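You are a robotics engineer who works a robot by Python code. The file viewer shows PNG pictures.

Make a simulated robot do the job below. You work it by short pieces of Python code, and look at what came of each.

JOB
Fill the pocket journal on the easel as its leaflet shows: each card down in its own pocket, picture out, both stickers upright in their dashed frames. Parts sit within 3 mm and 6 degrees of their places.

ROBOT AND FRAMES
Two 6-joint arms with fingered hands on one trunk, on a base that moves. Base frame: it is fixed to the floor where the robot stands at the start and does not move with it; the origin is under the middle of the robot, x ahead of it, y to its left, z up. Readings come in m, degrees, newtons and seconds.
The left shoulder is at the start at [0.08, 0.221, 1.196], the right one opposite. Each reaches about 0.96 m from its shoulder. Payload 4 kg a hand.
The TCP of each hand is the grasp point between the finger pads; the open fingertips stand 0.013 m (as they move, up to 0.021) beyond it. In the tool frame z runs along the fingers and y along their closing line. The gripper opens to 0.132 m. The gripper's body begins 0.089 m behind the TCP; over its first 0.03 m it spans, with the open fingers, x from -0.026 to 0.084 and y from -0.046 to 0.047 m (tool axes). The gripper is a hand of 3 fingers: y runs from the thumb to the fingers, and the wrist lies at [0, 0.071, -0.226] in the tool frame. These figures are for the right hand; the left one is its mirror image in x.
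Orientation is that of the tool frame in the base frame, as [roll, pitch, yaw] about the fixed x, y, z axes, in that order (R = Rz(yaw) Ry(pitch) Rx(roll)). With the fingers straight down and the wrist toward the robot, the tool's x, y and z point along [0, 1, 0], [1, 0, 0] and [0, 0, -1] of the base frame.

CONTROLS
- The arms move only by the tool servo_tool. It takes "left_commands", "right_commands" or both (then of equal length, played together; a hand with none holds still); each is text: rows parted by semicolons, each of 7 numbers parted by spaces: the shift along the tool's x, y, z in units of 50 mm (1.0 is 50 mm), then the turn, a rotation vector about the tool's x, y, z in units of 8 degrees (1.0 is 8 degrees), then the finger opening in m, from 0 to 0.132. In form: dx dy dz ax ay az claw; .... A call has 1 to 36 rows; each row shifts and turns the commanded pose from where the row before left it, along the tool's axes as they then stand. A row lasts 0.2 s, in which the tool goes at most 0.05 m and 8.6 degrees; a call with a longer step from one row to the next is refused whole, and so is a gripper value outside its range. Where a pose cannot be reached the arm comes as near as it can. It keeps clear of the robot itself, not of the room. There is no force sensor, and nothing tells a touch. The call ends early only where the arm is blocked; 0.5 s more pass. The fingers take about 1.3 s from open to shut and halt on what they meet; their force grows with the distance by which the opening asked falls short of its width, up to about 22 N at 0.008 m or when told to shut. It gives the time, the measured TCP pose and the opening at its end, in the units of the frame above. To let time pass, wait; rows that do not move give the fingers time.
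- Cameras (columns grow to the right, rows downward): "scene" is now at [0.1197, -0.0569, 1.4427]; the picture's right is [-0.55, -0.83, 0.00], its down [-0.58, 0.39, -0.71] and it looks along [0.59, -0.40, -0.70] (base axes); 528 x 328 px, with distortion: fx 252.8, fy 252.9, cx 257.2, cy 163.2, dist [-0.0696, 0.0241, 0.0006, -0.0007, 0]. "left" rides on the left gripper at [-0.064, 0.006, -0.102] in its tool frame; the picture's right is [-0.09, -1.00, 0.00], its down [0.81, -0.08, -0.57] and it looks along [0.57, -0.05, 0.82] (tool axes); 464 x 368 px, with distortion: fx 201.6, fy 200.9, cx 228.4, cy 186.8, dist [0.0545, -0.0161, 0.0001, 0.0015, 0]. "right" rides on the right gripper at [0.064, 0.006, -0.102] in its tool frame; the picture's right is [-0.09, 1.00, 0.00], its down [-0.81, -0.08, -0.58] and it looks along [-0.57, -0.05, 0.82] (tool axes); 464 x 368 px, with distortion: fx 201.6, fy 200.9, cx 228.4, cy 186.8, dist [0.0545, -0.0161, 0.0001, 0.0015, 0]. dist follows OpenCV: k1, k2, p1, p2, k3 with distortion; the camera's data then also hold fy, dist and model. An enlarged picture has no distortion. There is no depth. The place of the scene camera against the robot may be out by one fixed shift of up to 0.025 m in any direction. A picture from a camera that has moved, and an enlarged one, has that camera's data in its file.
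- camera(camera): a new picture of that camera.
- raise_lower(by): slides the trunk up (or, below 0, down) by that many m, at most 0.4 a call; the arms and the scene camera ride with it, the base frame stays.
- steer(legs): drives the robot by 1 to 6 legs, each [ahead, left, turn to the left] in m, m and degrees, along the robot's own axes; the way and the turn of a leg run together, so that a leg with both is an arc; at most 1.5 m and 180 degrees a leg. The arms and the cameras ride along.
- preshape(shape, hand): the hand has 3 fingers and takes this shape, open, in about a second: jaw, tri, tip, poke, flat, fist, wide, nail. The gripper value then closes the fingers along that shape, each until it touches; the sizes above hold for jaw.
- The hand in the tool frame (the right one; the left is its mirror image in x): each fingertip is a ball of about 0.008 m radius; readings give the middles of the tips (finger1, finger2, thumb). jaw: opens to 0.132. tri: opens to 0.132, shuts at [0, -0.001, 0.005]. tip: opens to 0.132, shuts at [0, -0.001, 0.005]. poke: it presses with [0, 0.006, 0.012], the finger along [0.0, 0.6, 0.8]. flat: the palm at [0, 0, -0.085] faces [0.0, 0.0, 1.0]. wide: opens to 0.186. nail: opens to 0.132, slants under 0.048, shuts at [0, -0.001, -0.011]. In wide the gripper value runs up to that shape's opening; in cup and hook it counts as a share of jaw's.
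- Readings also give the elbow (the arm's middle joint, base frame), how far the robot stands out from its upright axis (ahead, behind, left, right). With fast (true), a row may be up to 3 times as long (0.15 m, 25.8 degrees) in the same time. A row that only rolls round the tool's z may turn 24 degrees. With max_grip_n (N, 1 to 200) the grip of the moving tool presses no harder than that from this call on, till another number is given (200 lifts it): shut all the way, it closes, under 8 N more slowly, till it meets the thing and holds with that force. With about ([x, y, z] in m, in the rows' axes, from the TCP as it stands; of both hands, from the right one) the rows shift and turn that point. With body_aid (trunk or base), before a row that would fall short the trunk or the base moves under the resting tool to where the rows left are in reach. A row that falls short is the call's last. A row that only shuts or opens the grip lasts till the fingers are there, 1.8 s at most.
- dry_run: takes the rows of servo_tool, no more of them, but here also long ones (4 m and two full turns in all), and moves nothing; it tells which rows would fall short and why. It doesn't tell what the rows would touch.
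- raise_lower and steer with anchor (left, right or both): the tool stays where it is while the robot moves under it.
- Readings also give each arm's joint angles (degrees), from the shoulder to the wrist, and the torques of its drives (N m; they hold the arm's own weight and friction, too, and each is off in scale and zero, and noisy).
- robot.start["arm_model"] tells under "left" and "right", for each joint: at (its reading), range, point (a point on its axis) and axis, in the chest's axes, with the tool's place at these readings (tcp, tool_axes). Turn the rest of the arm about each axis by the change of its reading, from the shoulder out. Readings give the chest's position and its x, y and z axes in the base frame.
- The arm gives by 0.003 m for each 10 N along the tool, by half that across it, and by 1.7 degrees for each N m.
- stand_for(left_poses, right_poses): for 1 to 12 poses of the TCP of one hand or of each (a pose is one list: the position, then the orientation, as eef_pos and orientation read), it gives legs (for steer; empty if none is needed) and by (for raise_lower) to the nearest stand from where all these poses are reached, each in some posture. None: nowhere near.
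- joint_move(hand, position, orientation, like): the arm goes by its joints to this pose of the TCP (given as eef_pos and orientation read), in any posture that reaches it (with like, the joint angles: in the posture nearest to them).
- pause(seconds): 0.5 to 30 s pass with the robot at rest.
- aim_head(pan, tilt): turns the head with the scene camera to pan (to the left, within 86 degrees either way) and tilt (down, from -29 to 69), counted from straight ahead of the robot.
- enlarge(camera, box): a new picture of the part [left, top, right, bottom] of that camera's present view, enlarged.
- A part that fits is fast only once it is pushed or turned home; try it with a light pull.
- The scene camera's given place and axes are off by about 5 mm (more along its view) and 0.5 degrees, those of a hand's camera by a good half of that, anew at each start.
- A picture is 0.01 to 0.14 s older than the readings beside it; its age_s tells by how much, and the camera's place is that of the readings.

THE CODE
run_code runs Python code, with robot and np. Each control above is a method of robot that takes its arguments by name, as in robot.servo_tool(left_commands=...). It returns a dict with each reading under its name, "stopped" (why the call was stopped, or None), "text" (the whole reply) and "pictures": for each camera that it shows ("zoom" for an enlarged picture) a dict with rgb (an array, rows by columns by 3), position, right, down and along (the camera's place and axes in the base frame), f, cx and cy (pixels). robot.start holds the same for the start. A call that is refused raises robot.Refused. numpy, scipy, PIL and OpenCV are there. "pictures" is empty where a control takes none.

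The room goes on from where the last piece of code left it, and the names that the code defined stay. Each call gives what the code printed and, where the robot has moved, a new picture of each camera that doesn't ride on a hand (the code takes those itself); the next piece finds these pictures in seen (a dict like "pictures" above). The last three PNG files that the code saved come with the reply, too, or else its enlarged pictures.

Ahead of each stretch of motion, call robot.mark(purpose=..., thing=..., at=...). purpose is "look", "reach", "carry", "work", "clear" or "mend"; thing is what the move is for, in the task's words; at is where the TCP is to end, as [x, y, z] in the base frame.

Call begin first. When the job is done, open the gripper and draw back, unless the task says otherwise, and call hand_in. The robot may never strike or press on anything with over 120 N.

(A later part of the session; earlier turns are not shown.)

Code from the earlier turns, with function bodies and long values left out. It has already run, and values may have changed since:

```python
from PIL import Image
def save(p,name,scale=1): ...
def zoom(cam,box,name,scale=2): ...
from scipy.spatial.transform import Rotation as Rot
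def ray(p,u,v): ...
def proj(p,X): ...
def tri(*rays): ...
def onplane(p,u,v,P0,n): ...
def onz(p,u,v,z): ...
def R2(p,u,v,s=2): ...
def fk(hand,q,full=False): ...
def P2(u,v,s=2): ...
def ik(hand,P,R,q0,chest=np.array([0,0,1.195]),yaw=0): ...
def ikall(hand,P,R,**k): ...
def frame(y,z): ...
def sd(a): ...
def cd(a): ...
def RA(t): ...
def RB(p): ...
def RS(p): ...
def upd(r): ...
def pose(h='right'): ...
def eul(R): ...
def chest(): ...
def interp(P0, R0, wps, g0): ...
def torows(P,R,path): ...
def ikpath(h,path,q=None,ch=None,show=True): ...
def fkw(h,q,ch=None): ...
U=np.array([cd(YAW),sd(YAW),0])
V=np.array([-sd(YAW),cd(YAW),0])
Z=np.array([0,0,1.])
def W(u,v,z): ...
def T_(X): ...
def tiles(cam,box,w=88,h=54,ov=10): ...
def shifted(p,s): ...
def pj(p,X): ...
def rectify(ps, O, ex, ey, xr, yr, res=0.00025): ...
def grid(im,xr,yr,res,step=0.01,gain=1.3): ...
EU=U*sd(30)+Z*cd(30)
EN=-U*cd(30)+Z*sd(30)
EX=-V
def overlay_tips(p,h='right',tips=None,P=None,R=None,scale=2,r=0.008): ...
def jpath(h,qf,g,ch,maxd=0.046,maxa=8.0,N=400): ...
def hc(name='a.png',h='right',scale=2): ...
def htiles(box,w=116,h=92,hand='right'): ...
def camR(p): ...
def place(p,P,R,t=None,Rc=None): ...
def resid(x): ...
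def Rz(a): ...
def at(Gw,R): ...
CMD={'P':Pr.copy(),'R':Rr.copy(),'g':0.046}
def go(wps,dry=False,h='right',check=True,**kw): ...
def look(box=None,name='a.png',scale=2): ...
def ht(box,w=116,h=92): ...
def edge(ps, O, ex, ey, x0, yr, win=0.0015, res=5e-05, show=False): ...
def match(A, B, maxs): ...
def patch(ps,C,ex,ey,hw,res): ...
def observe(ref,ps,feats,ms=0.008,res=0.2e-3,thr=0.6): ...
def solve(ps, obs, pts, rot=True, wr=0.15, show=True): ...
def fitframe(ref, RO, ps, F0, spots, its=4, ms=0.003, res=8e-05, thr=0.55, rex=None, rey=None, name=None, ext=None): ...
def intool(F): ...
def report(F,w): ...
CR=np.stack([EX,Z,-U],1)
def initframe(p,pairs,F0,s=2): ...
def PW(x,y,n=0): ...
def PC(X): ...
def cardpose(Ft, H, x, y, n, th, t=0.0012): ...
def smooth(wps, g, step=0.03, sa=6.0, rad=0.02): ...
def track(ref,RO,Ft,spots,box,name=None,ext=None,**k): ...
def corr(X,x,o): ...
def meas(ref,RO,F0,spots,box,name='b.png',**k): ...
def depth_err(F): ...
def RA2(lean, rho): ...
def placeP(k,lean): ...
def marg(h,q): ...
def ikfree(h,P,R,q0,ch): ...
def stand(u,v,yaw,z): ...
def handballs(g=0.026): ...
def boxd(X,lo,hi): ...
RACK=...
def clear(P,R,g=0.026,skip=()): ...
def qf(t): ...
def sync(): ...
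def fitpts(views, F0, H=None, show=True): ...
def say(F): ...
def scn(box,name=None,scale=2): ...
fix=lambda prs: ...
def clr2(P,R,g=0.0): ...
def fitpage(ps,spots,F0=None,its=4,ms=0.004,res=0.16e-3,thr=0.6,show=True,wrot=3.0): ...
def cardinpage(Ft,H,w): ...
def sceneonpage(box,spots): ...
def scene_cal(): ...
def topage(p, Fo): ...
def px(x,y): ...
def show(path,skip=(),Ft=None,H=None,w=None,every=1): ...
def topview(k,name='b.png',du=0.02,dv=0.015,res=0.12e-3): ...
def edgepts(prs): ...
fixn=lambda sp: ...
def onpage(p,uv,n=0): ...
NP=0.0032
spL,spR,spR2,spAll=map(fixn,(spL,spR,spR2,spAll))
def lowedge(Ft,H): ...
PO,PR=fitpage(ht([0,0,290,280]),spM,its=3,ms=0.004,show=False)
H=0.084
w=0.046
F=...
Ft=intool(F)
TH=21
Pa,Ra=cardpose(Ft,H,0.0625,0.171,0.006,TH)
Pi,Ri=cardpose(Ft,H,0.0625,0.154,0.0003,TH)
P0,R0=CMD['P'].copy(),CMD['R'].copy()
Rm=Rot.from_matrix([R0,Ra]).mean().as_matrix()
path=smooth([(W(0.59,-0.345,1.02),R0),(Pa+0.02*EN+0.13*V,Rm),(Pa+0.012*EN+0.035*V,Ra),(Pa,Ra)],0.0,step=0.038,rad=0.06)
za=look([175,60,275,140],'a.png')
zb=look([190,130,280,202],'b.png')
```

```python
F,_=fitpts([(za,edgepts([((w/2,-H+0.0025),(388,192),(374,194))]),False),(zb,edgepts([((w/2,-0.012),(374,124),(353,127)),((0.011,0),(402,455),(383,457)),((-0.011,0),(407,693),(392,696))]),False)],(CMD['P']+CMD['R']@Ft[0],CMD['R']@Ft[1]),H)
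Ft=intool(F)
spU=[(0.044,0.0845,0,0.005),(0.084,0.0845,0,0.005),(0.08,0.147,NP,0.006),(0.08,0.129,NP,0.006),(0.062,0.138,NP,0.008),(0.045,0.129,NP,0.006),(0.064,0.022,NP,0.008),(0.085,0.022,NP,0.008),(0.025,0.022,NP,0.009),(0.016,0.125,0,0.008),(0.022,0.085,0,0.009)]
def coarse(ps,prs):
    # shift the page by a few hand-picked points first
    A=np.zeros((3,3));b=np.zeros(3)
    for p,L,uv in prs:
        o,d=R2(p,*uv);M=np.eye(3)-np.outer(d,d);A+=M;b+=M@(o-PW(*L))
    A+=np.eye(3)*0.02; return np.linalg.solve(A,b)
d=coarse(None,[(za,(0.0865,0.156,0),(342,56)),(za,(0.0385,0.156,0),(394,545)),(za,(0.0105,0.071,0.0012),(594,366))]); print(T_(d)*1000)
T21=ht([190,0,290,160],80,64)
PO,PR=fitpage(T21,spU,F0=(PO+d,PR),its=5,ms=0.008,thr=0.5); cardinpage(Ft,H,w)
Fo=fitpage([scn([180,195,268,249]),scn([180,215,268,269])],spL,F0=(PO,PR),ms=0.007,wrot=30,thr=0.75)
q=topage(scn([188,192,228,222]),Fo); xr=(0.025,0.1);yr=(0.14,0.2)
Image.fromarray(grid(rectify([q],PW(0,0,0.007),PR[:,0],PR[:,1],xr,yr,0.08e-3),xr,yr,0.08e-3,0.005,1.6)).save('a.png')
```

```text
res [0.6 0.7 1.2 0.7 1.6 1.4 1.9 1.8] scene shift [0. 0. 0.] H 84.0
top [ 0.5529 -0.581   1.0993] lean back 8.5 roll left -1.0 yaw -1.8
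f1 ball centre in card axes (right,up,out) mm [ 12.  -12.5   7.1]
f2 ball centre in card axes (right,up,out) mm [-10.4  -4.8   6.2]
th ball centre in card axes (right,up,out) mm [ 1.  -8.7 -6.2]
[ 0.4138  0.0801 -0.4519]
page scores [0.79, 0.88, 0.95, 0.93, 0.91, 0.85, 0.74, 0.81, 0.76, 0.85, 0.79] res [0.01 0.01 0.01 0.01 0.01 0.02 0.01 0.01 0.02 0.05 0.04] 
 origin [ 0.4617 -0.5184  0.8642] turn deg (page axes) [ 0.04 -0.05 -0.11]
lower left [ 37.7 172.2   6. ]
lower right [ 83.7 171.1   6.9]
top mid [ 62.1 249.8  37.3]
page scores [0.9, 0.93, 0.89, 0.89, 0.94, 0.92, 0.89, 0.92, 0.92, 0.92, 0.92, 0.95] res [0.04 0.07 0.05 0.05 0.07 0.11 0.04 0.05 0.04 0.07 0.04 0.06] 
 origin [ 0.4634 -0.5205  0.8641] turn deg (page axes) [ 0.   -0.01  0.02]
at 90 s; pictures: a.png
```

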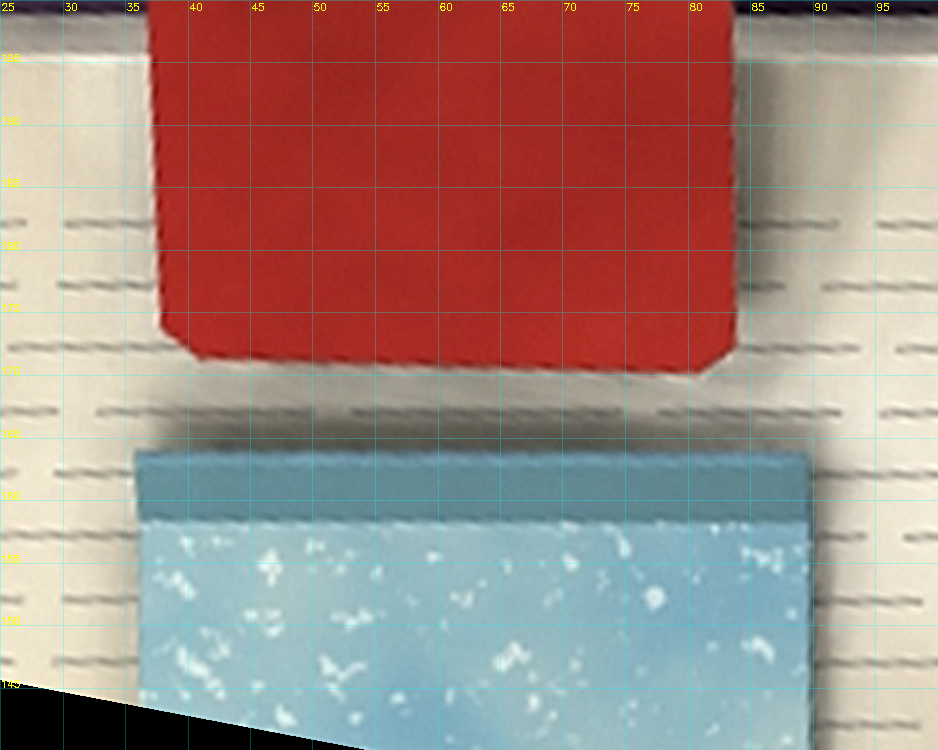

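```python
xc=0.0628
P1,R1=cardpose(Ft,H,xc,0.164,0.0016,TH); P2_,R2_=cardpose(Ft,H,xc,0.1545,0.0004,TH)
go([(P1,R1,0.0,0.004),(P2_,R2_,0.0,0.0035)])
PO,PR=fitpage(ht([190,0,290,160],80,64),spU,its=4,ms=0.006,thr=0.5,show=False); print(lowedge(Ft,H)*1000)
Fo=fitpage([scn([180,195,268,249]),scn([180,215,268,269])],spL,F0=(PO,PR),ms=0.007,wrot=30,thr=0.75,show=False)
q=topage(scn([188,192,228,222]),Fo)
Image.fromarray(grid(rectify([q],PW(0,0,0.005),PR[:,0],PR[:,1],xr,yr,0.08e-3),xr,yr,0.08e-3,0.005,1.6)).save('a.png')
za=look([175,40,275,120],'b.png')
```

```text
rows 6 max dq 1.4 end [   4.   22.  112.    7. -104. -154.] J6 range -105.0 -104.0 elbow max 112.0
stopped None t 91.5 err mm (u,v,z) [ 0.4  0.2 -0.3] deg [ 0.11 -0.06 -0.09] grip 0.0 [[0.0116, 0.0072, 0.0056], [-0.012, 0.0053, 0.0047], [0.0006, -0.0065, 0.0039]]
[ 62.2667 154.9324  -0.5745]
at 92 s; pictures: scene, a.png, b.png
```

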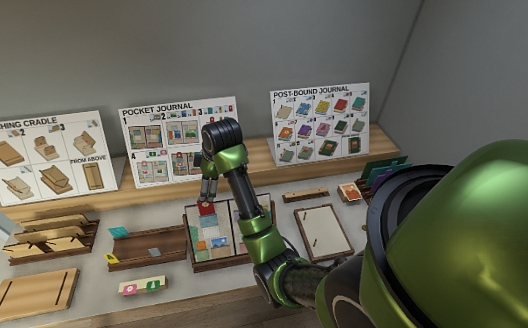

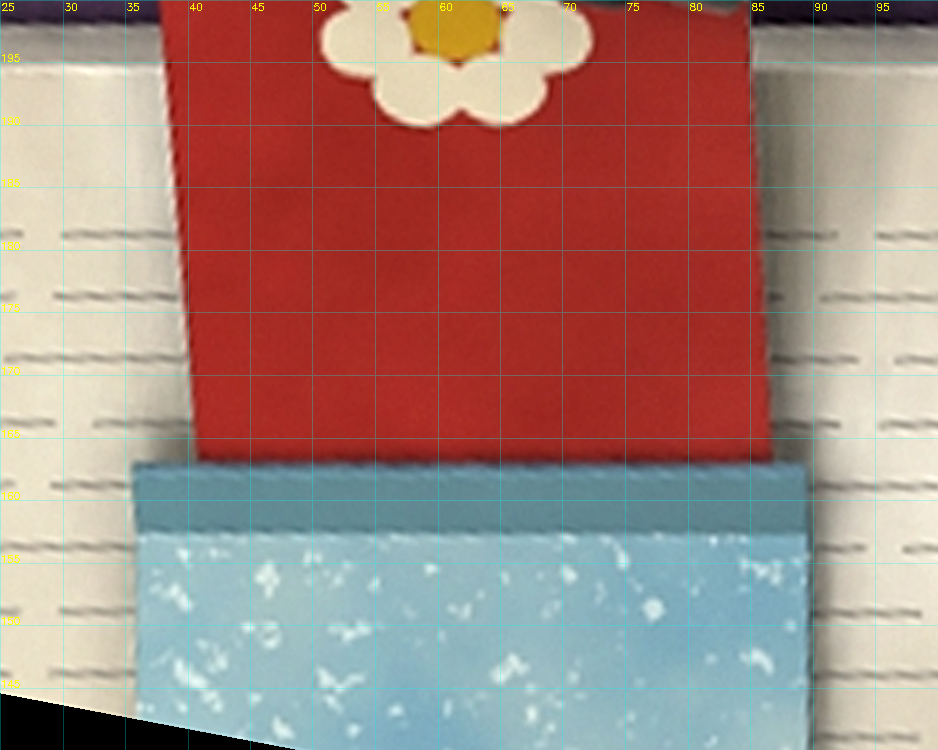

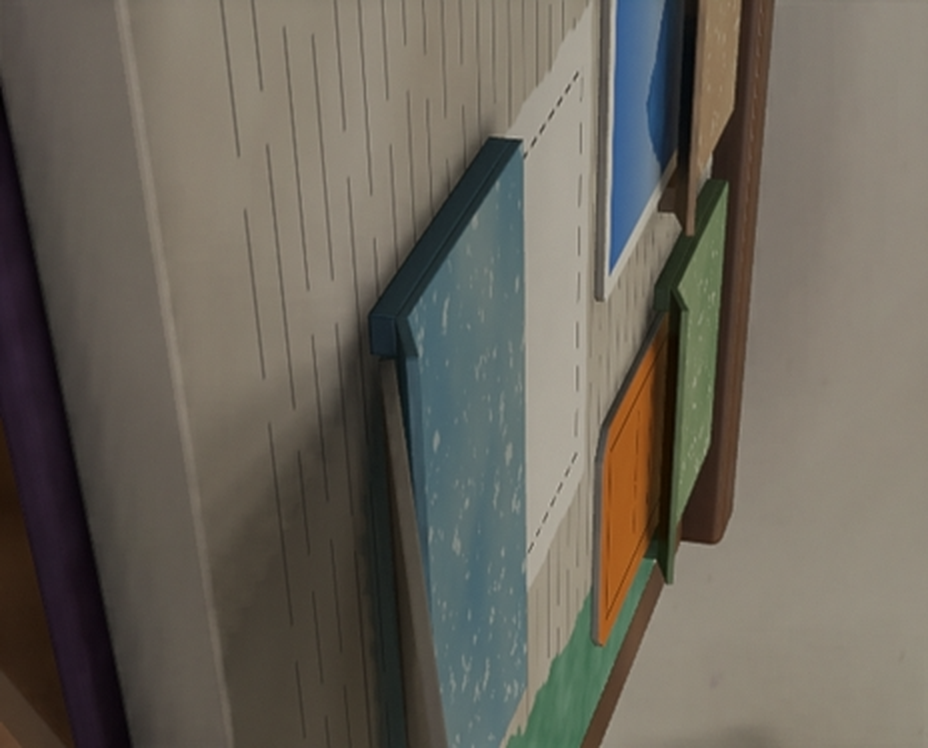

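```python
P0,R0=CMD['P'].copy(),CMD['R'].copy()
Pe=P0+0.018*EU
robot.mark(purpose='clear',thing='red tag',at=Pe.round(3).tolist())
go([(P0,R0,0.008,0.01),(Pe,R0,0.008,0.006)])
h22=look(); zs=scn([176,178,290,264],'b.png')
```

```text
rows 4 max dq 0.8 end [   4.   25.  111.    7. -105. -154.] J6 range -105.0 -104.0 elbow max 112.0
stopped None t 93.4 err mm (u,v,z) [-1.3  0.7 -1.5] deg [ 0.11 -0.06  0.01] grip 0.0076 [[0.0119, 0.0105, 0.0043], [-0.0121, 0.0128, 0.005], [-0.0004, -0.0128, 0.0041]]
at 93 s; pictures: scene, a.png, b.png
```

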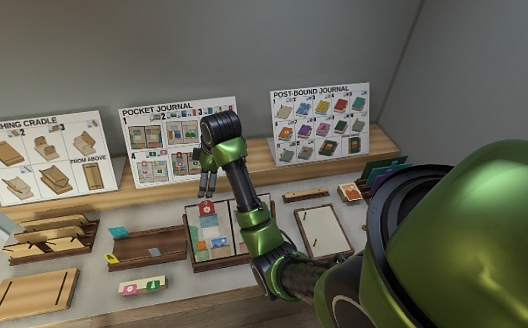

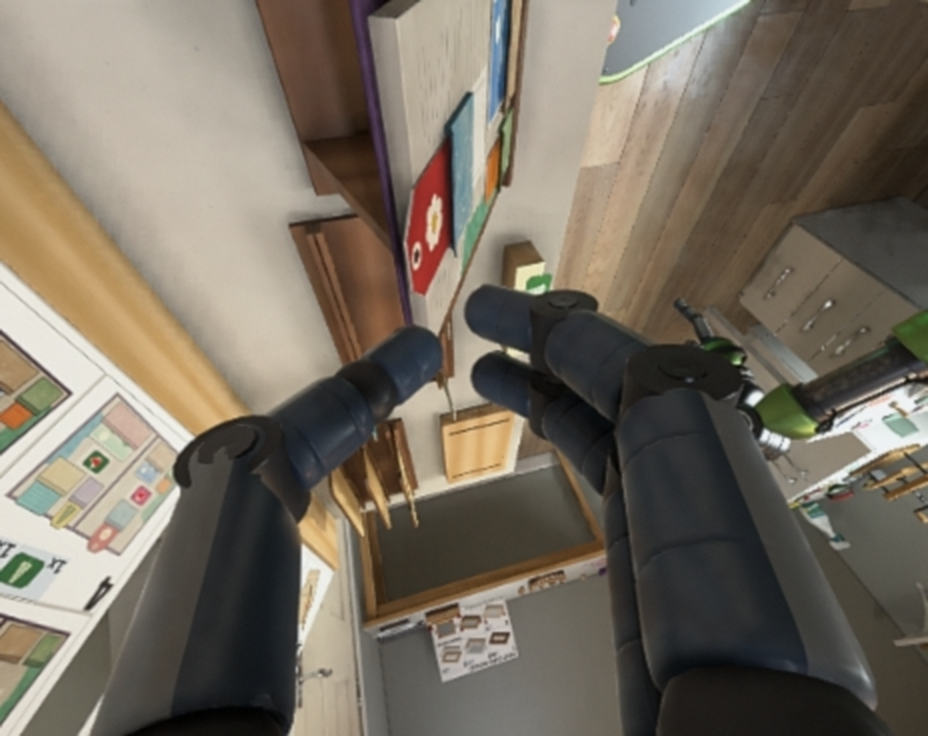

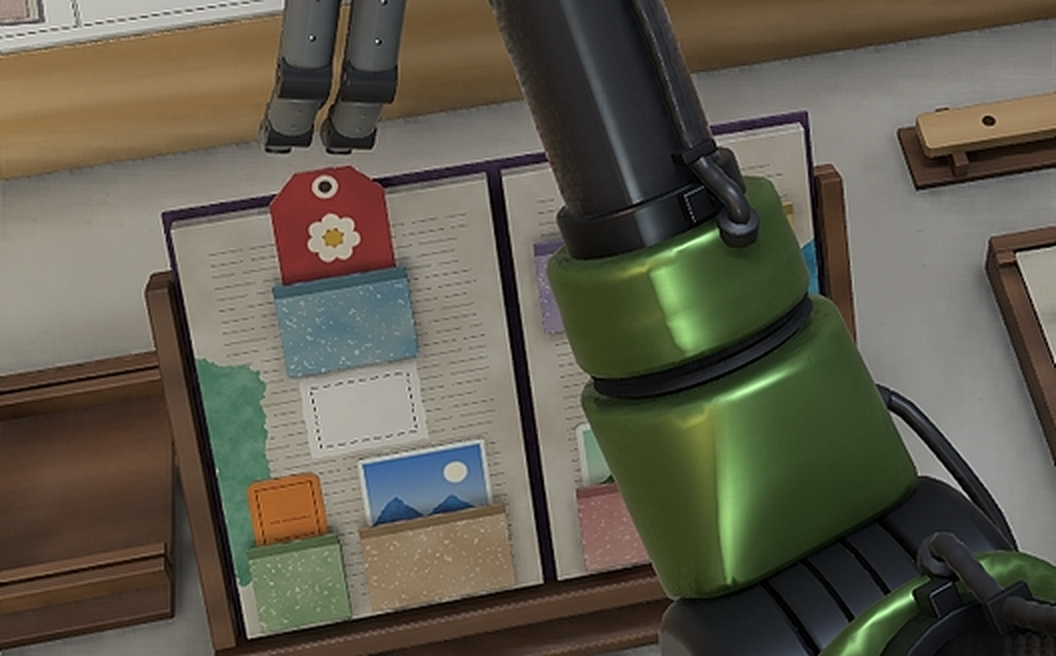

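```python
RACK.pop('red'); sync()
Rp=RA2(0,18); Gp=W(0.5195,-0.2445,0.895); Pg=at(Gp,Rp); Ppre=Pg-Rp[:,2]*0.047
P0,R0=CMD['P'].copy(),CMD['R'].copy()
path=smooth([(W(0.535,-0.44,1.09),RA2(6,18)),(W(0.52,-0.285,0.985),Rp),(Ppre,Rp)],0.022,step=0.046,rad=0.07)
show(path); print(clear(Pg,Rp,0.016,skip=('yel',)))
if min(clear(*p)[1] for p in path)>8:
    robot.mark(purpose='reach',thing='yellow tag',at=Pg.round(3).tolist())
    go(path); sync(); T18=topview('yel'); h23=look()
```

```text
[ 0.555 -0.562  1.091] ('page', 41.1, 0)  [   1.   24.  111.    5. -104. -152.]
[ 0.55  -0.533  1.091] ('page', 40.3, 0)  [  -2.   24.  111.    2. -102. -149.]
[ 0.544 -0.498  1.09 ] ('page', 40.4, 0)  [  -7.   25.  110.   -2. -100. -145.]
[ 0.538 -0.459  1.089] ('page', 57.7, 0)  [ -12.   25.  108.   -6.  -98. -141.]
[ 0.533 -0.421  1.076] ('page', 82.8, 0)  [ -17.   26.  105.  -10.  -93. -138.]
[ 0.53  -0.385  1.053] ('page', 84.1, 16)  [ -21.   26.  100.  -13.  -88. -134.]
[ 0.526 -0.35   1.029] ('page', 79.2, 16)  [ -24.   27.   94.  -16.  -83. -130.]
[ 0.523 -0.317  1.007] ('page', 90.8, 16)  [ -27.   28.   87.  -19.  -78. -126.]
[ 0.521 -0.29   0.985] ('yel', 73.1, 4)  [ -30.   30.   80.  -22.  -73. -122.]
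[ 0.519 -0.272  0.963] ('yel', 48.1, 8)  [ -31.   31.   74.  -23.  -69. -119.]
[ 0.519 -0.26   0.944] ('yel', 27.5, 8)  [ -32.   32.   69.  -24.  -66. -117.]
('teal', 54.6, 2)
rows 11 max dq 6.6 end [ -32.   32.   69.  -24.  -66. -117.] J6 range -104.0 -66.0 elbow max 111.0
stopped None t 96.8 err mm (u,v,z) [-2.5 -1.9 -1.5] deg [-0.2   0.38  0.12] grip 0.0222 [[0.0118, 0.0187, 0.0054], [-0.0123, 0.0193, 0.0051], [-0.0001, -0.0198, 0.0043]]
at 97 s; pictures: scene, b.png, a.png
```

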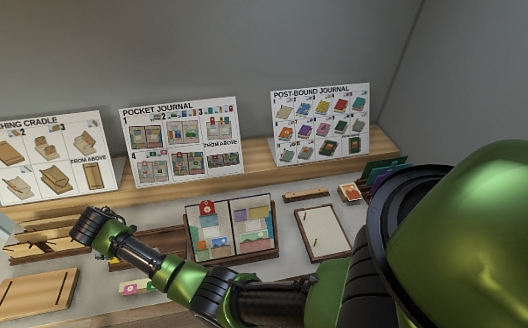

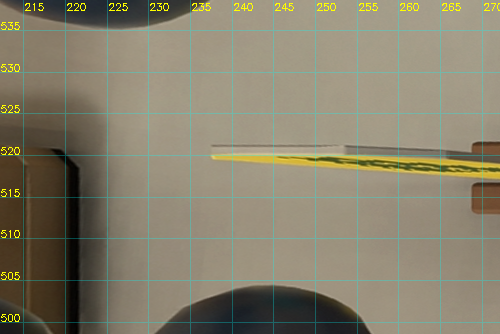

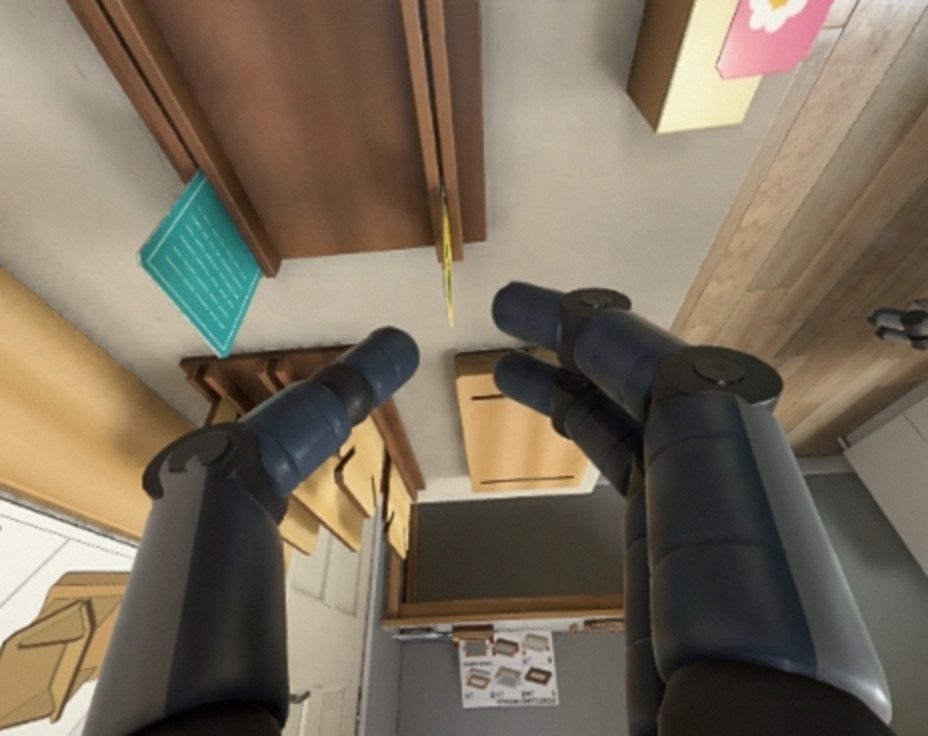

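```python
z=look([195,85,255,170],'a.png')
xr=(0.222,0.272);yr=(0.835,0.915)
Image.fromarray(grid(rectify(T18,W(0,0,0.8435),EX,U,(0.205,0.285),(0.505,0.535),0.08e-3),(0.205,0.285),(0.505,0.535),0.08e-3,0.005,1.1)).save('b.png')
Image.fromarray(grid(rectify([z],W(0,0,0.8435),EX,U,(0.205,0.285),(0.505,0.535),0.08e-3),(0.205,0.285),(0.505,0.535),0.08e-3,0.005,1.1)).save('b.png')
```

```text
at 97 s; pictures: a.png, b.png
```

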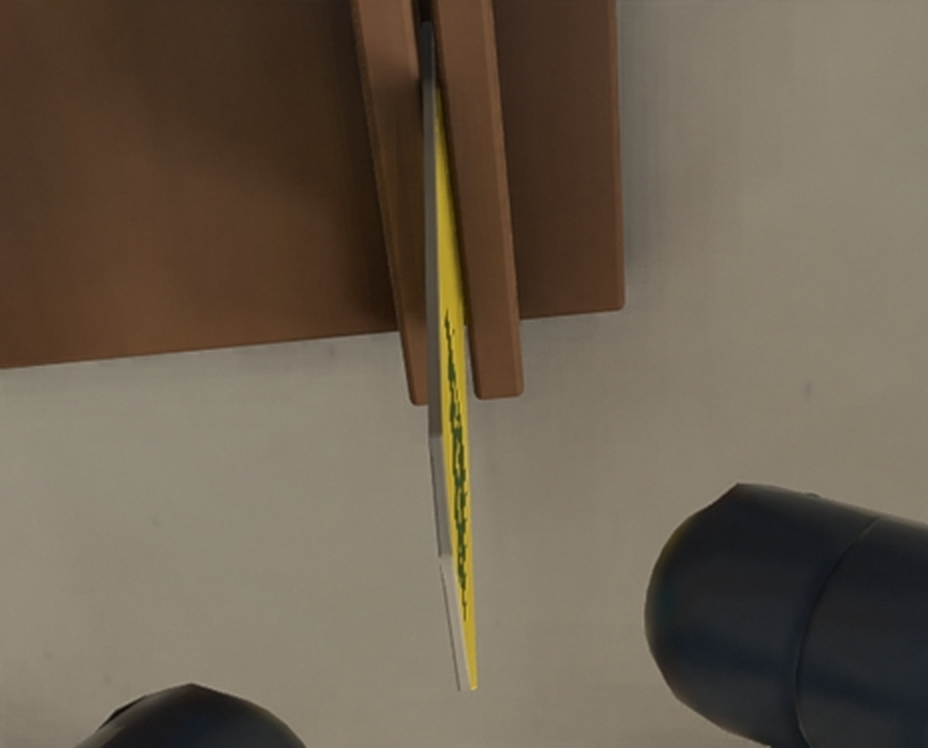

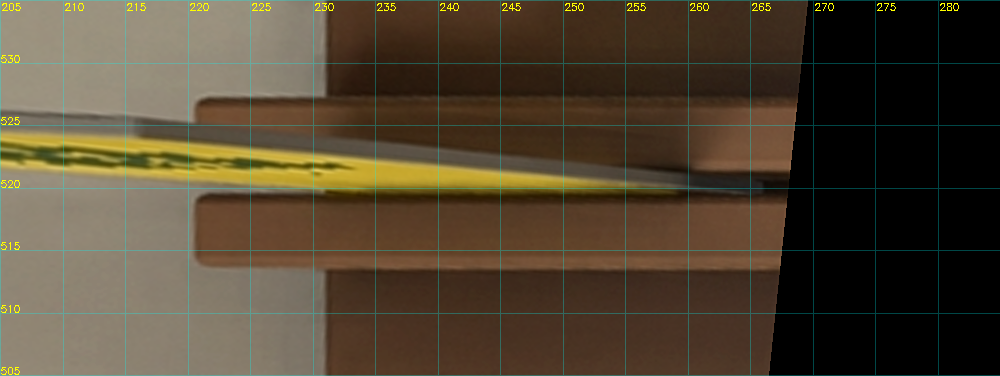

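```python
Gp=W(0.5204,-0.2454,0.8948); Pg=at(Gp,Rp)
go([(Pg-Rp[:,2]*0.022,Rp,0.016,0.03),(Pg,Rp,0.016,0.011),(Pg,Rp,0.0,0.01)],max_grip_n=6)
robot.mark(purpose='carry',thing='yellow tag',at=placeP('yel',10).round(3).tolist())
go([(Pg+Z*0.008,Rp,0.0,0.01),(Pg+Z*0.04-V*0.003,Rp,0.0,0.017)]); sync()
za=look([175,70,275,150],'a.png'); zb=look([190,130,280,202],'b.png')
```

```text
rows 4 max dq 7.0 end [ -32.   34.   58.  -27.  -58. -112.] J6 range -61.0 -58.0 elbow max 64.0
stopped None t 99.0 err mm (u,v,z) [0.3 3.5 0.9] deg [ 0.   -0.19  0.24] grip 0.0 [[0.0118, 0.0066, 0.0055], [-0.0119, 0.0061, 0.0038], [0.0001, -0.0079, 0.0037]]
rows 3 max dq 3.2 end [ -32.   34.   66.  -25.  -64. -115.] J6 range -64.0 -59.0 elbow max 66.0
stopped None t 100.2 err mm (u,v,z) [0.4 1.4 1.8] deg [ 0.   -0.19  0.24] grip 0.0 [[0.0118, 0.0066, 0.0055], [-0.0119, 0.0061, 0.0038], [0.0002, -0.0083, 0.0032]]
at 100 s; pictures: scene, a.png, b.png
```

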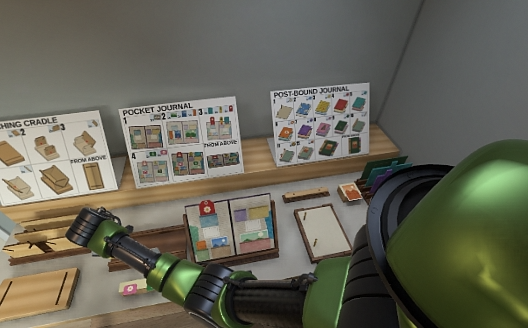

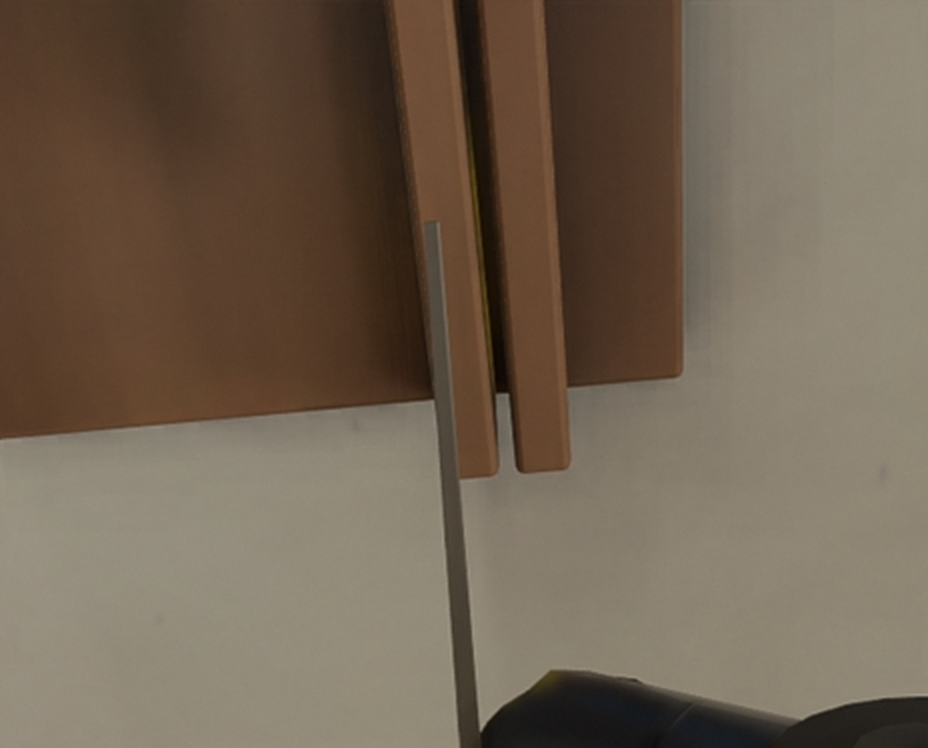

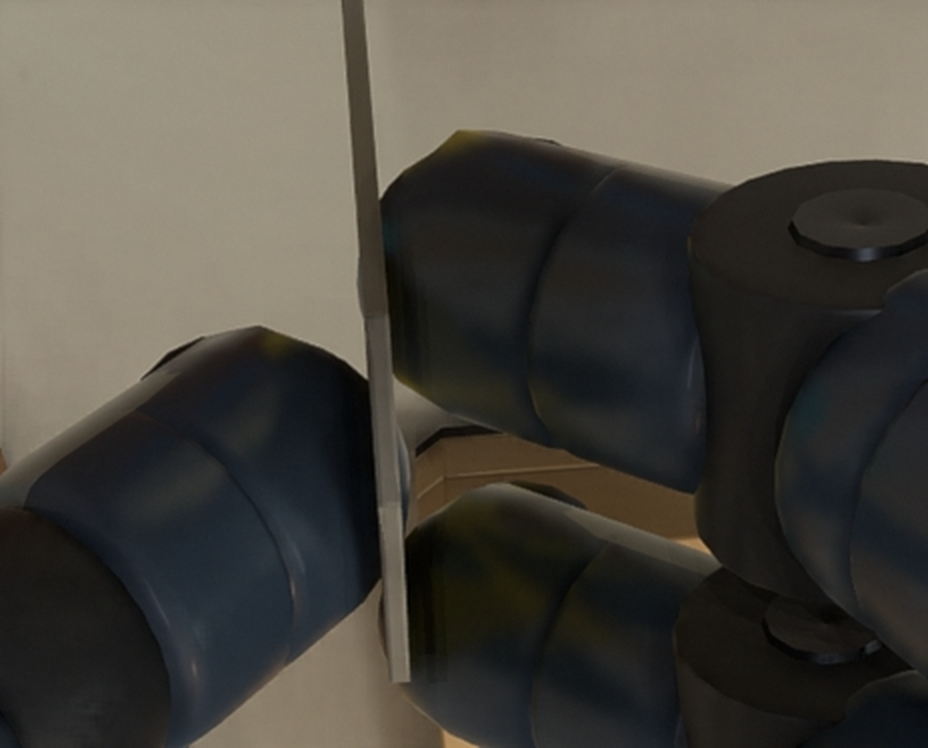

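```python
H=0.078;w=0.030
F,_=fitpts([(za,edgepts([((w/2,-H+0.003),(439,220),(425,222))]),False),(zb,edgepts([((w/2,-0.007),(387,314),(367,316)),((0.008,0),(401,502),(381,504)),((-0.008,0),(410,680),(392,682))]),False)],(W(0.52,-0.248,0.947),CR),H)
Ft=intool(F); TH=23
Pa,Ra=cardpose(Ft,H,0.162,0.171,0.0055,TH)
P0,R0=CMD['P'].copy(),CMD['R'].copy()
Rm=Rot.from_matrix([R0,Ra]).mean().as_matrix()
path=smooth([(W(0.52,-0.29,1.0),R0),(Pa+0.025*EN+0.22*V,Rm),(Pa+0.016*EN+0.04*V,Ra),(Pa,Ra)],0.0,step=0.042,rad=0.07)
show(path,skip=('yel',),Ft=Ft,H=H,w=w)
```

```text
res [0.8 0.7 1.4 1.1 1.7 1.9 1.1 1. ] scene shift [0. 0. 0.] H 78.0
top [ 0.5203 -0.2485  0.9473] lean back -2.0 roll left -0.3 yaw -2.8
f1 ball centre in card axes (right,up,out) mm [  9.8 -15.6   6.2]
f2 ball centre in card axes (right,up,out) mm [-12.3  -6.7   6.6]
th ball centre in card axes (right,up,out) mm [ -1.4 -10.3  -8.3]
[ 0.521 -0.26   0.957] ('teal', 90.4, 1) card: gray 92 [ -31.   32.   71.  -24.  -67. -118.]
[ 0.52  -0.275  0.977] ('gray', 103.4, 8) card: gray 78 [ -30.   31.   77.  -23.  -71. -121.]
[ 0.52  -0.295  0.999] ('gray', 106.8, 8) card: gray 67 [ -29.   29.   83.  -21.  -75. -124.]
[ 0.521 -0.322  1.018] ('page', 93.4, 16) card: gray 61 [ -27.   28.   90.  -19.  -79. -128.]
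[ 0.523 -0.354  1.037] ('page', 84.1, 16) card: gray 72 [ -24.   26.   96.  -16.  -83. -131.]
[ 0.524 -0.388  1.056] ('page', 88.4, 16) card: gray 91 [ -21.   25.  102.  -13.  -88. -135.]
[ 0.526 -0.424  1.077] ('page', 79.6, 8) card: page 67 [ -17.   24.  107.  -10.  -92. -139.]
[ 0.527 -0.46   1.093] ('page', 64.1, 8) card: page 38 [ -13.   23.  112.   -7.  -97. -142.]
[ 0.529 -0.499  1.097] ('page', 53.4, 0) card: page 26 [  -8.   22.  115.   -4.  -99. -146.]
[ 0.531 -0.538  1.096] ('page', 51.6, 0) card: lips 20 [  -3.   20.  118.   -0. -101. -149.]
[ 0.532 -0.575  1.095] ('page', 50.1, 0) card: lips 19 [   2.   19.  120.    3. -103. -152.]
[ 0.534 -0.609  1.094] ('page', 48.7, 0) card: lips 18 [   6.   18.  121.    7. -104. -156.]
[ 0.537 -0.639  1.092] ('page', 45.7, 0) card: lips 15 [  11.   18.  121.    9. -105. -158.]
[ 0.543 -0.663  1.089] ('page', 41.6, 0) card: lips 10 [  14.   18.  120.   11. -105. -161.]
[ 0.549 -0.681  1.086] ('page', 37.1, 0) card: page 7 [  17.   18.  119.   13. -104. -163.]
at 100 s; pictures: none, as the robot has not moved
```

```python
robot.mark(purpose='carry',thing='yellow tag',at=Pa.round(3).tolist())
go(path); sync(); za=look([175,70,275,150],'a.png'); zb=look([190,130,280,202],'b.png'); zs=scn([200,170,290,264],'c.png')
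```

```text
rows 15 max dq 6.5 end [  17.   18.  119.   13. -104. -163.] J6 range -105.0 -67.0 elbow max 121.0
stopped None t 104.3 err mm (u,v,z) [ 0.7 -3.3  0.6] deg [ 0.04 -0.05 -0.14] grip 0.0 [[0.0125, 0.0068, 0.0039], [-0.0119, 0.0061, 0.0038], [0.0002, -0.0083, 0.0032]]
at 104 s; pictures: scene, a.png, b.png, c.png
```

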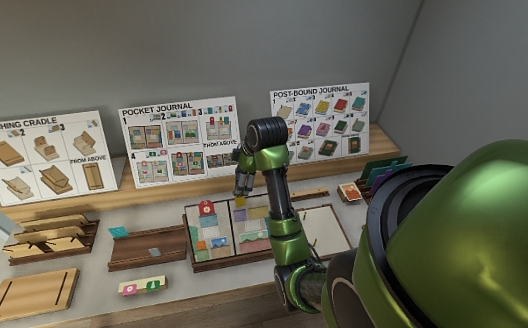

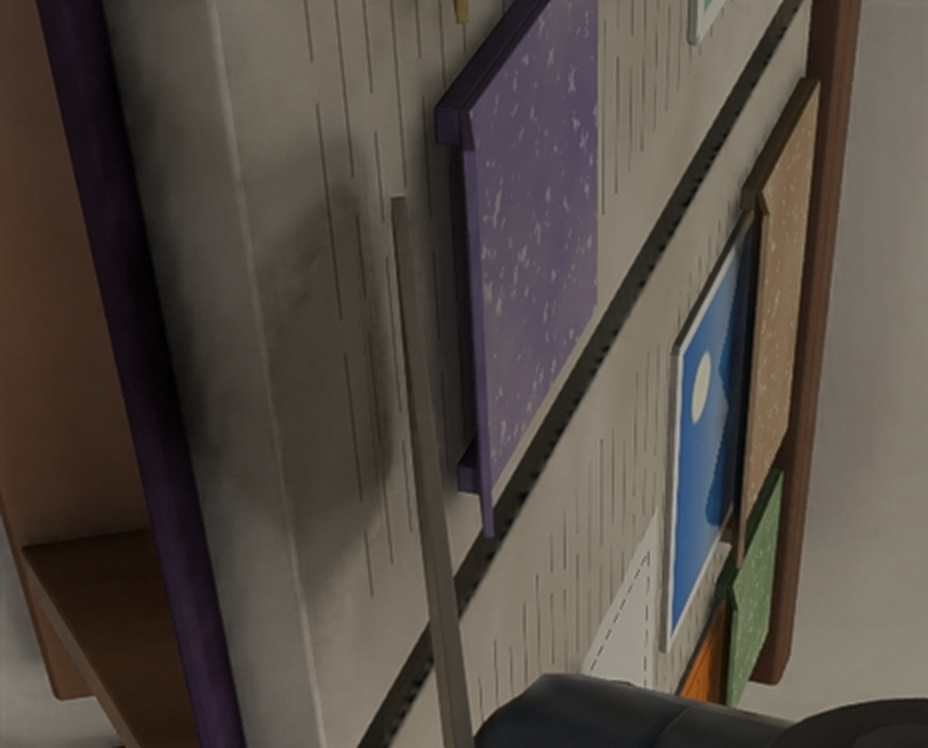

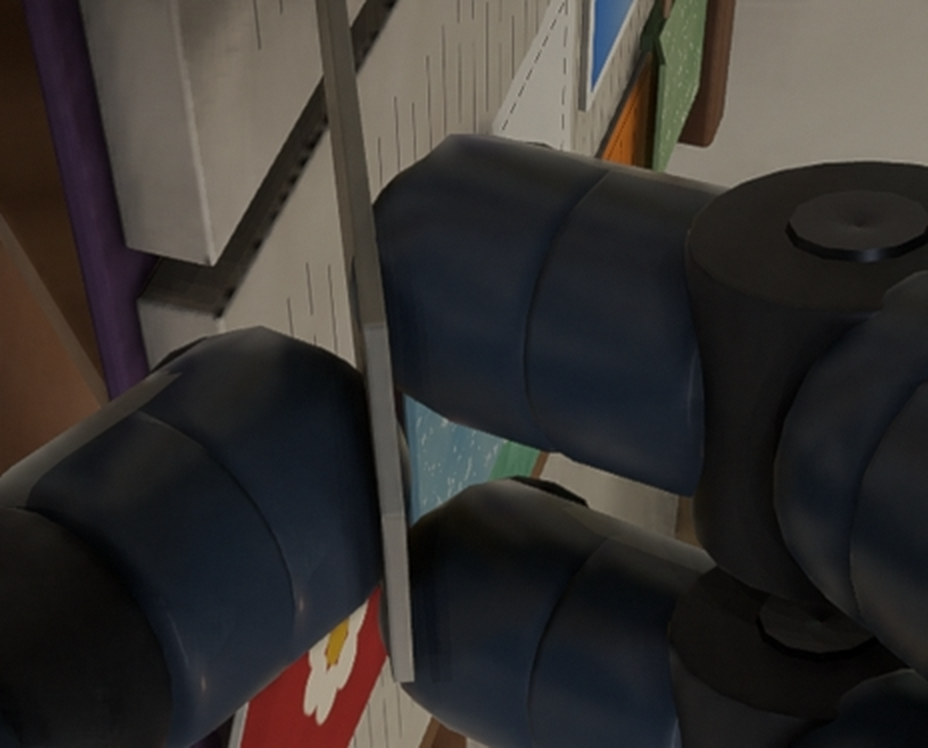

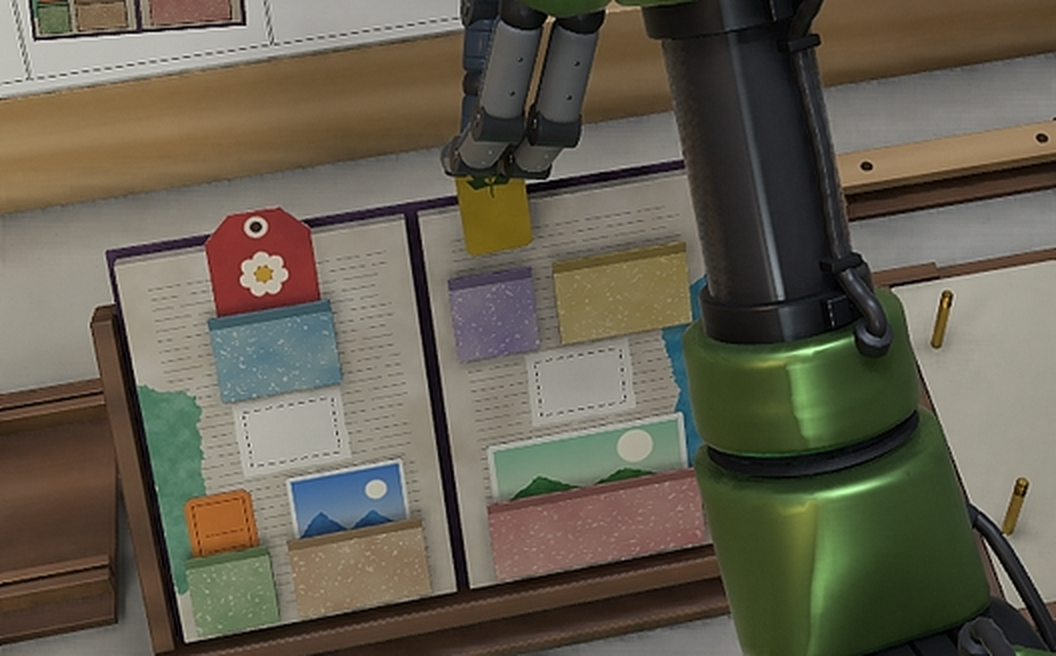

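```python
F,_=fitpts([(za,edgepts([((w/2,-H+0.003),(406,195),(391,197))]),False),(zb,edgepts([((w/2,-0.007),(385,324),(364,326)),((0.008,0),(402,511),(383,513)),((-0.008,0),(414,680),(396,682))]),False)],(CMD['P']+CMD['R']@Ft[0],CMD['R']@Ft[1]),H)
Ft=intool(F)
spU2=[(0.178,0.0845,0,0.005),(0.218,0.0845,0,0.005),(0.17,0.147,NP,0.006),(0.17,0.129,NP,0.006),(0.153,0.138,NP,0.007),(0.205,0.139,NP,0.008),(0.064,0.022,NP,0.008),(0.085,0.022,NP,0.008),(0.105,0.022,NP,0.008),(0.16,0.022,NP,0.008),(0.084,0.0845,0,0.005)]
d=coarse(None,[(za,(0.178,0.156,0),(438,143)),(za,(0.146,0.156,0),(457,466)),(za,(0.0577,0.076,0.0012),(670,650))]); print(T_(d)*1000)
PO,PR=fitpage(ht([190,0,290,160],80,64),spU2,F0=(PO+d,PR),its=5,ms=0.008,thr=0.5); cardinpage(Ft,H,w)
def scenepage(spots): return fitpage([scn([185,195,273,249]),scn([185,215,273,269])],spots,F0=(PO,PR),ms=0.007,wrot=30,thr=0.75,show=False)
Fo=scenepage(spL+spR)
q=topage(scn([228,190,268,220]),Fo); xr=(0.13,0.205);yr=(0.14,0.2)
Image.fromarray(grid(rectify([q],PW(0,0,0.006),PR[:,0],PR[:,1],xr,yr,0.08e-3),xr,yr,0.08e-3,0.005,1.6)).save('a.png')
```

```text
res [0.4 0.2 1.  1.1 2.3 2.1 1.  1. ] scene shift [0. 0. 0.] H 78.0
top [ 0.5504 -0.6845  1.0932] lean back 5.1 roll left 2.0 yaw 0.5
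f1 ball centre in card axes (right,up,out) mm [ 10.5 -14.6   6.7]
f2 ball centre in card axes (right,up,out) mm [-12.5  -6.3   6.5]
th ball centre in card axes (right,up,out) mm [ -1.5 -10.7  -8.1]
[-0.0312  1.3592 -0.4937]
page scores [0.9, 0.0, 0.94, 0.93, 0.88, 0.93, 0.6, 0.66, 0.75, 0.78, 0.72] res [0.04 0.01 0.02 0.   0.04 0.02 0.03 0.02 0.03 0.02] 
 origin [ 0.4605 -0.518   0.8639] turn deg (page axes) [ 0.02  0.03 -0.1 ]
lower left [154.  173.1   2.7]
lower right [184.  174.2   3. ]
top mid [166.1 244.3  35.6]
at 104 s; pictures: a.png
```

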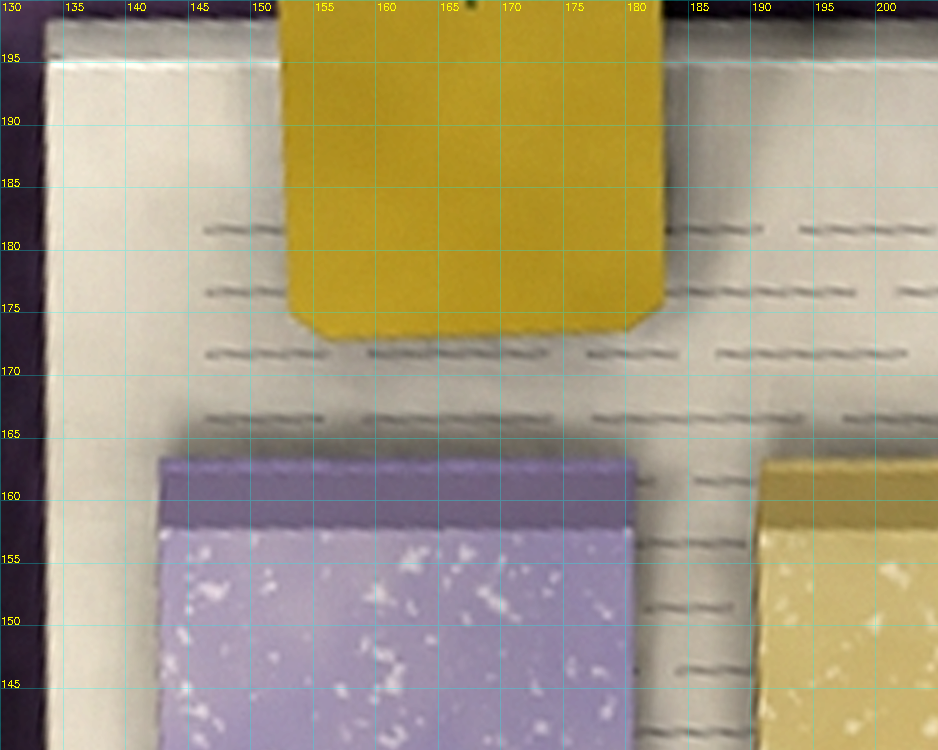

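```python
xc=0.1626; TH=23
P1,R1=cardpose(Ft,H,xc,0.1655,0.002,TH)
go([(P1,R1,0.0,0.004)])
PO,PR=fitpage(ht([190,0,290,160],80,64),spU2,its=4,ms=0.006,thr=0.5,show=False); e=lowedge(Ft,H); print(e*1000)
Fo=scenepage(spL+spR); q=topage(scn([228,190,268,220]),Fo)
Image.fromarray(grid(rectify([q],PW(0,0,0.004),PR[:,0],PR[:,1],xr,yr,0.08e-3),xr,yr,0.08e-3,0.005,1.6)).save('a.png')
l=edge([q],PW(0,0,0.005),PR[:,0],PR[:,1],0.147,(0.168,0.172),0.003); r_=edge([q],PW(0,0,0.005),PR[:,0],PR[:,1],0.177,(0.168,0.172),0.003); print(l,r_,(l+r_)/2)
```

```text
rows 3 max dq 1.4 end [  18.   18.  118.   15. -104. -161.] J6 range -104.0 -104.0 elbow max 119.0
stopped None t 105.2 err mm (u,v,z) [-1.9  1.8 -0.9] deg [ 0.14  0.06 -0.02] grip 0.0 [[0.0125, 0.0068, 0.0039], [-0.0119, 0.0061, 0.0038], [0.0002, -0.0083, 0.0032]]
[160.7271 164.1473   2.3867]
0.1450201047465 0.17514550543633928 0.16008280509141964
at 105 s; pictures: scene, a.png
```

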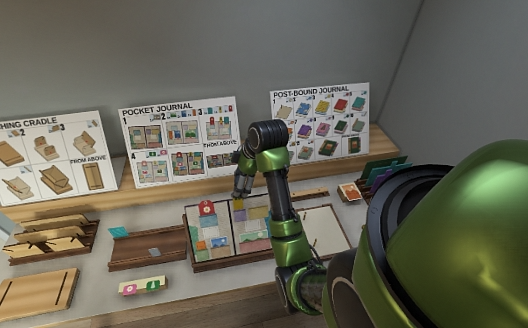

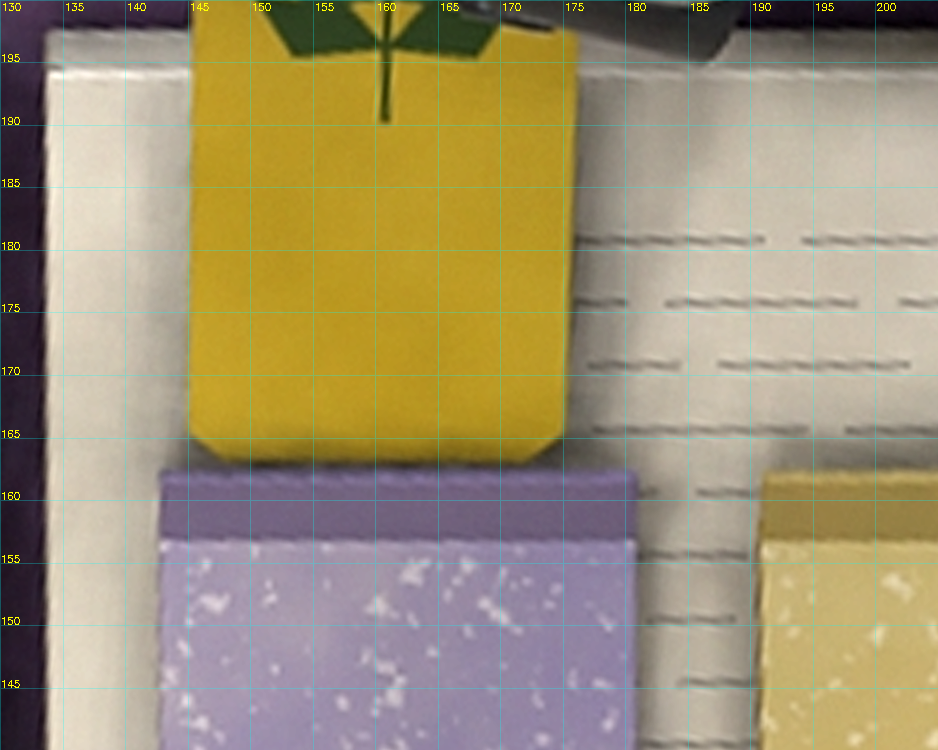

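```python
xc=0.1622
P1,R1=cardpose(Ft,H,xc,0.1605,0.0012,TH); P2_,R2_=cardpose(Ft,H,xc,0.155,0.0005,TH)
go([(P1,R1,0.0,0.003),(P2_,R2_,0.0,0.003)])
PO,PR=fitpage(ht([190,0,290,160],80,64),spU2,its=4,ms=0.006,thr=0.5,show=False); e=lowedge(Ft,H); print(e*1000)
Fo=scenepage(spL+spR); q=topage(scn([228,190,268,220]),Fo)
Image.fromarray(grid(rectify([q],PW(0,0,0.005),PR[:,0],PR[:,1],xr,yr,0.08e-3),xr,yr,0.08e-3,0.005,1.6)).save('a.png')
za=look([175,50,275,130],'b.png')
```

```text
rows 4 max dq 1.2 end [  18.   17.  118.   15. -103. -162.] J6 range -104.0 -103.0 elbow max 118.0
stopped None t 106.5 err mm (u,v,z) [-1.8  3.5 -0.1] deg [-0.18  0.2  -0.14] grip 0.0 [[0.0125, 0.0068, 0.0039], [-0.0119, 0.0061, 0.0038], [0.0002, -0.0083, 0.0032]]
[161.5018 155.8579   1.5657]
at 107 s; pictures: scene, a.png, b.png
```

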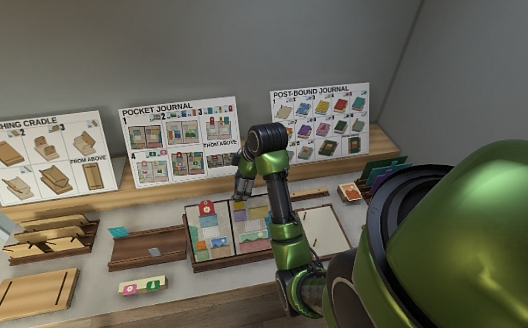

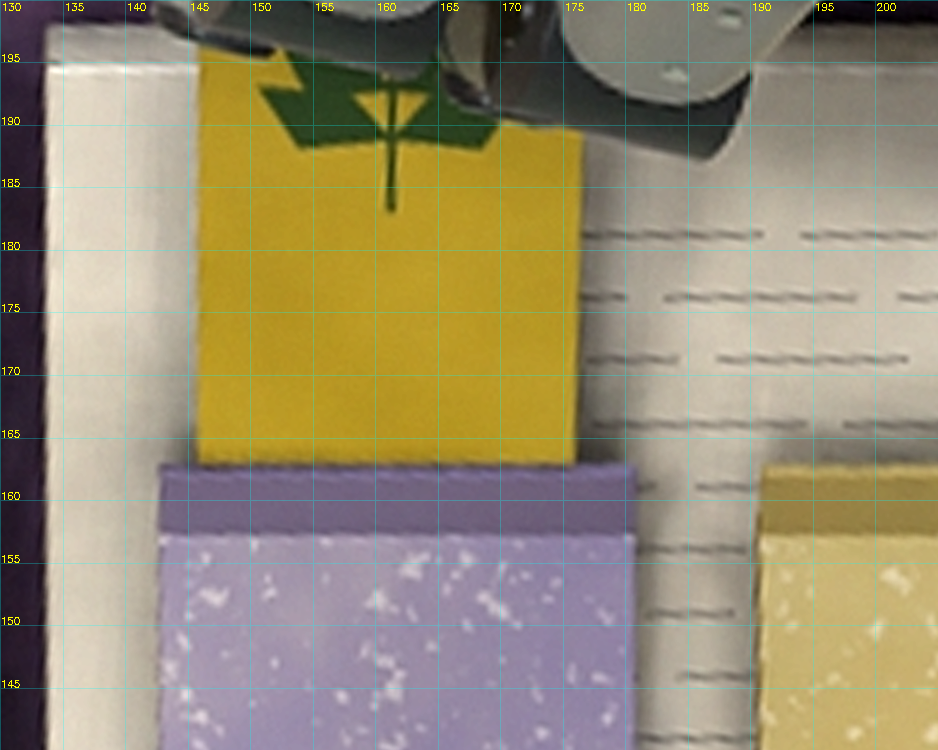

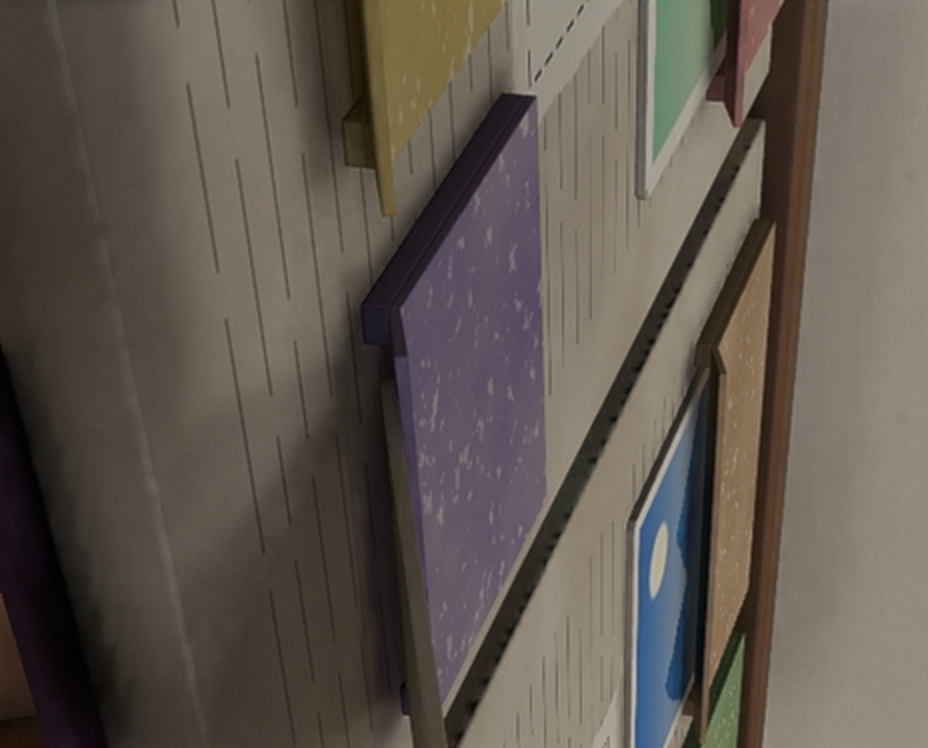

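```python
P0,R0=CMD['P'].copy(),CMD['R'].copy()
Pe=P0+0.02*EU
robot.mark(purpose='clear',thing='yellow tag',at=Pe.round(3).tolist())
go([(P0+0.0007*EX,R0,0.008,0.01),(Pe,R0,0.008,0.007)])
h22=look(); zs=scn([176,178,290,264],'b.png')
```

```text
rows 4 max dq 1.1 end [  18.   20.  117.   15. -105. -161.] J6 range -105.0 -103.0 elbow max 118.0
stopped None t 108.5 err mm (u,v,z) [-2.   3.3 -1.5] deg [-0.08  0.2  -0.14] grip 0.0089 [[0.012, 0.0117, 0.004], [-0.0122, 0.0116, 0.0042], [0.0002, -0.0127, 0.0039]]
at 108 s; pictures: scene, a.png, b.png
```

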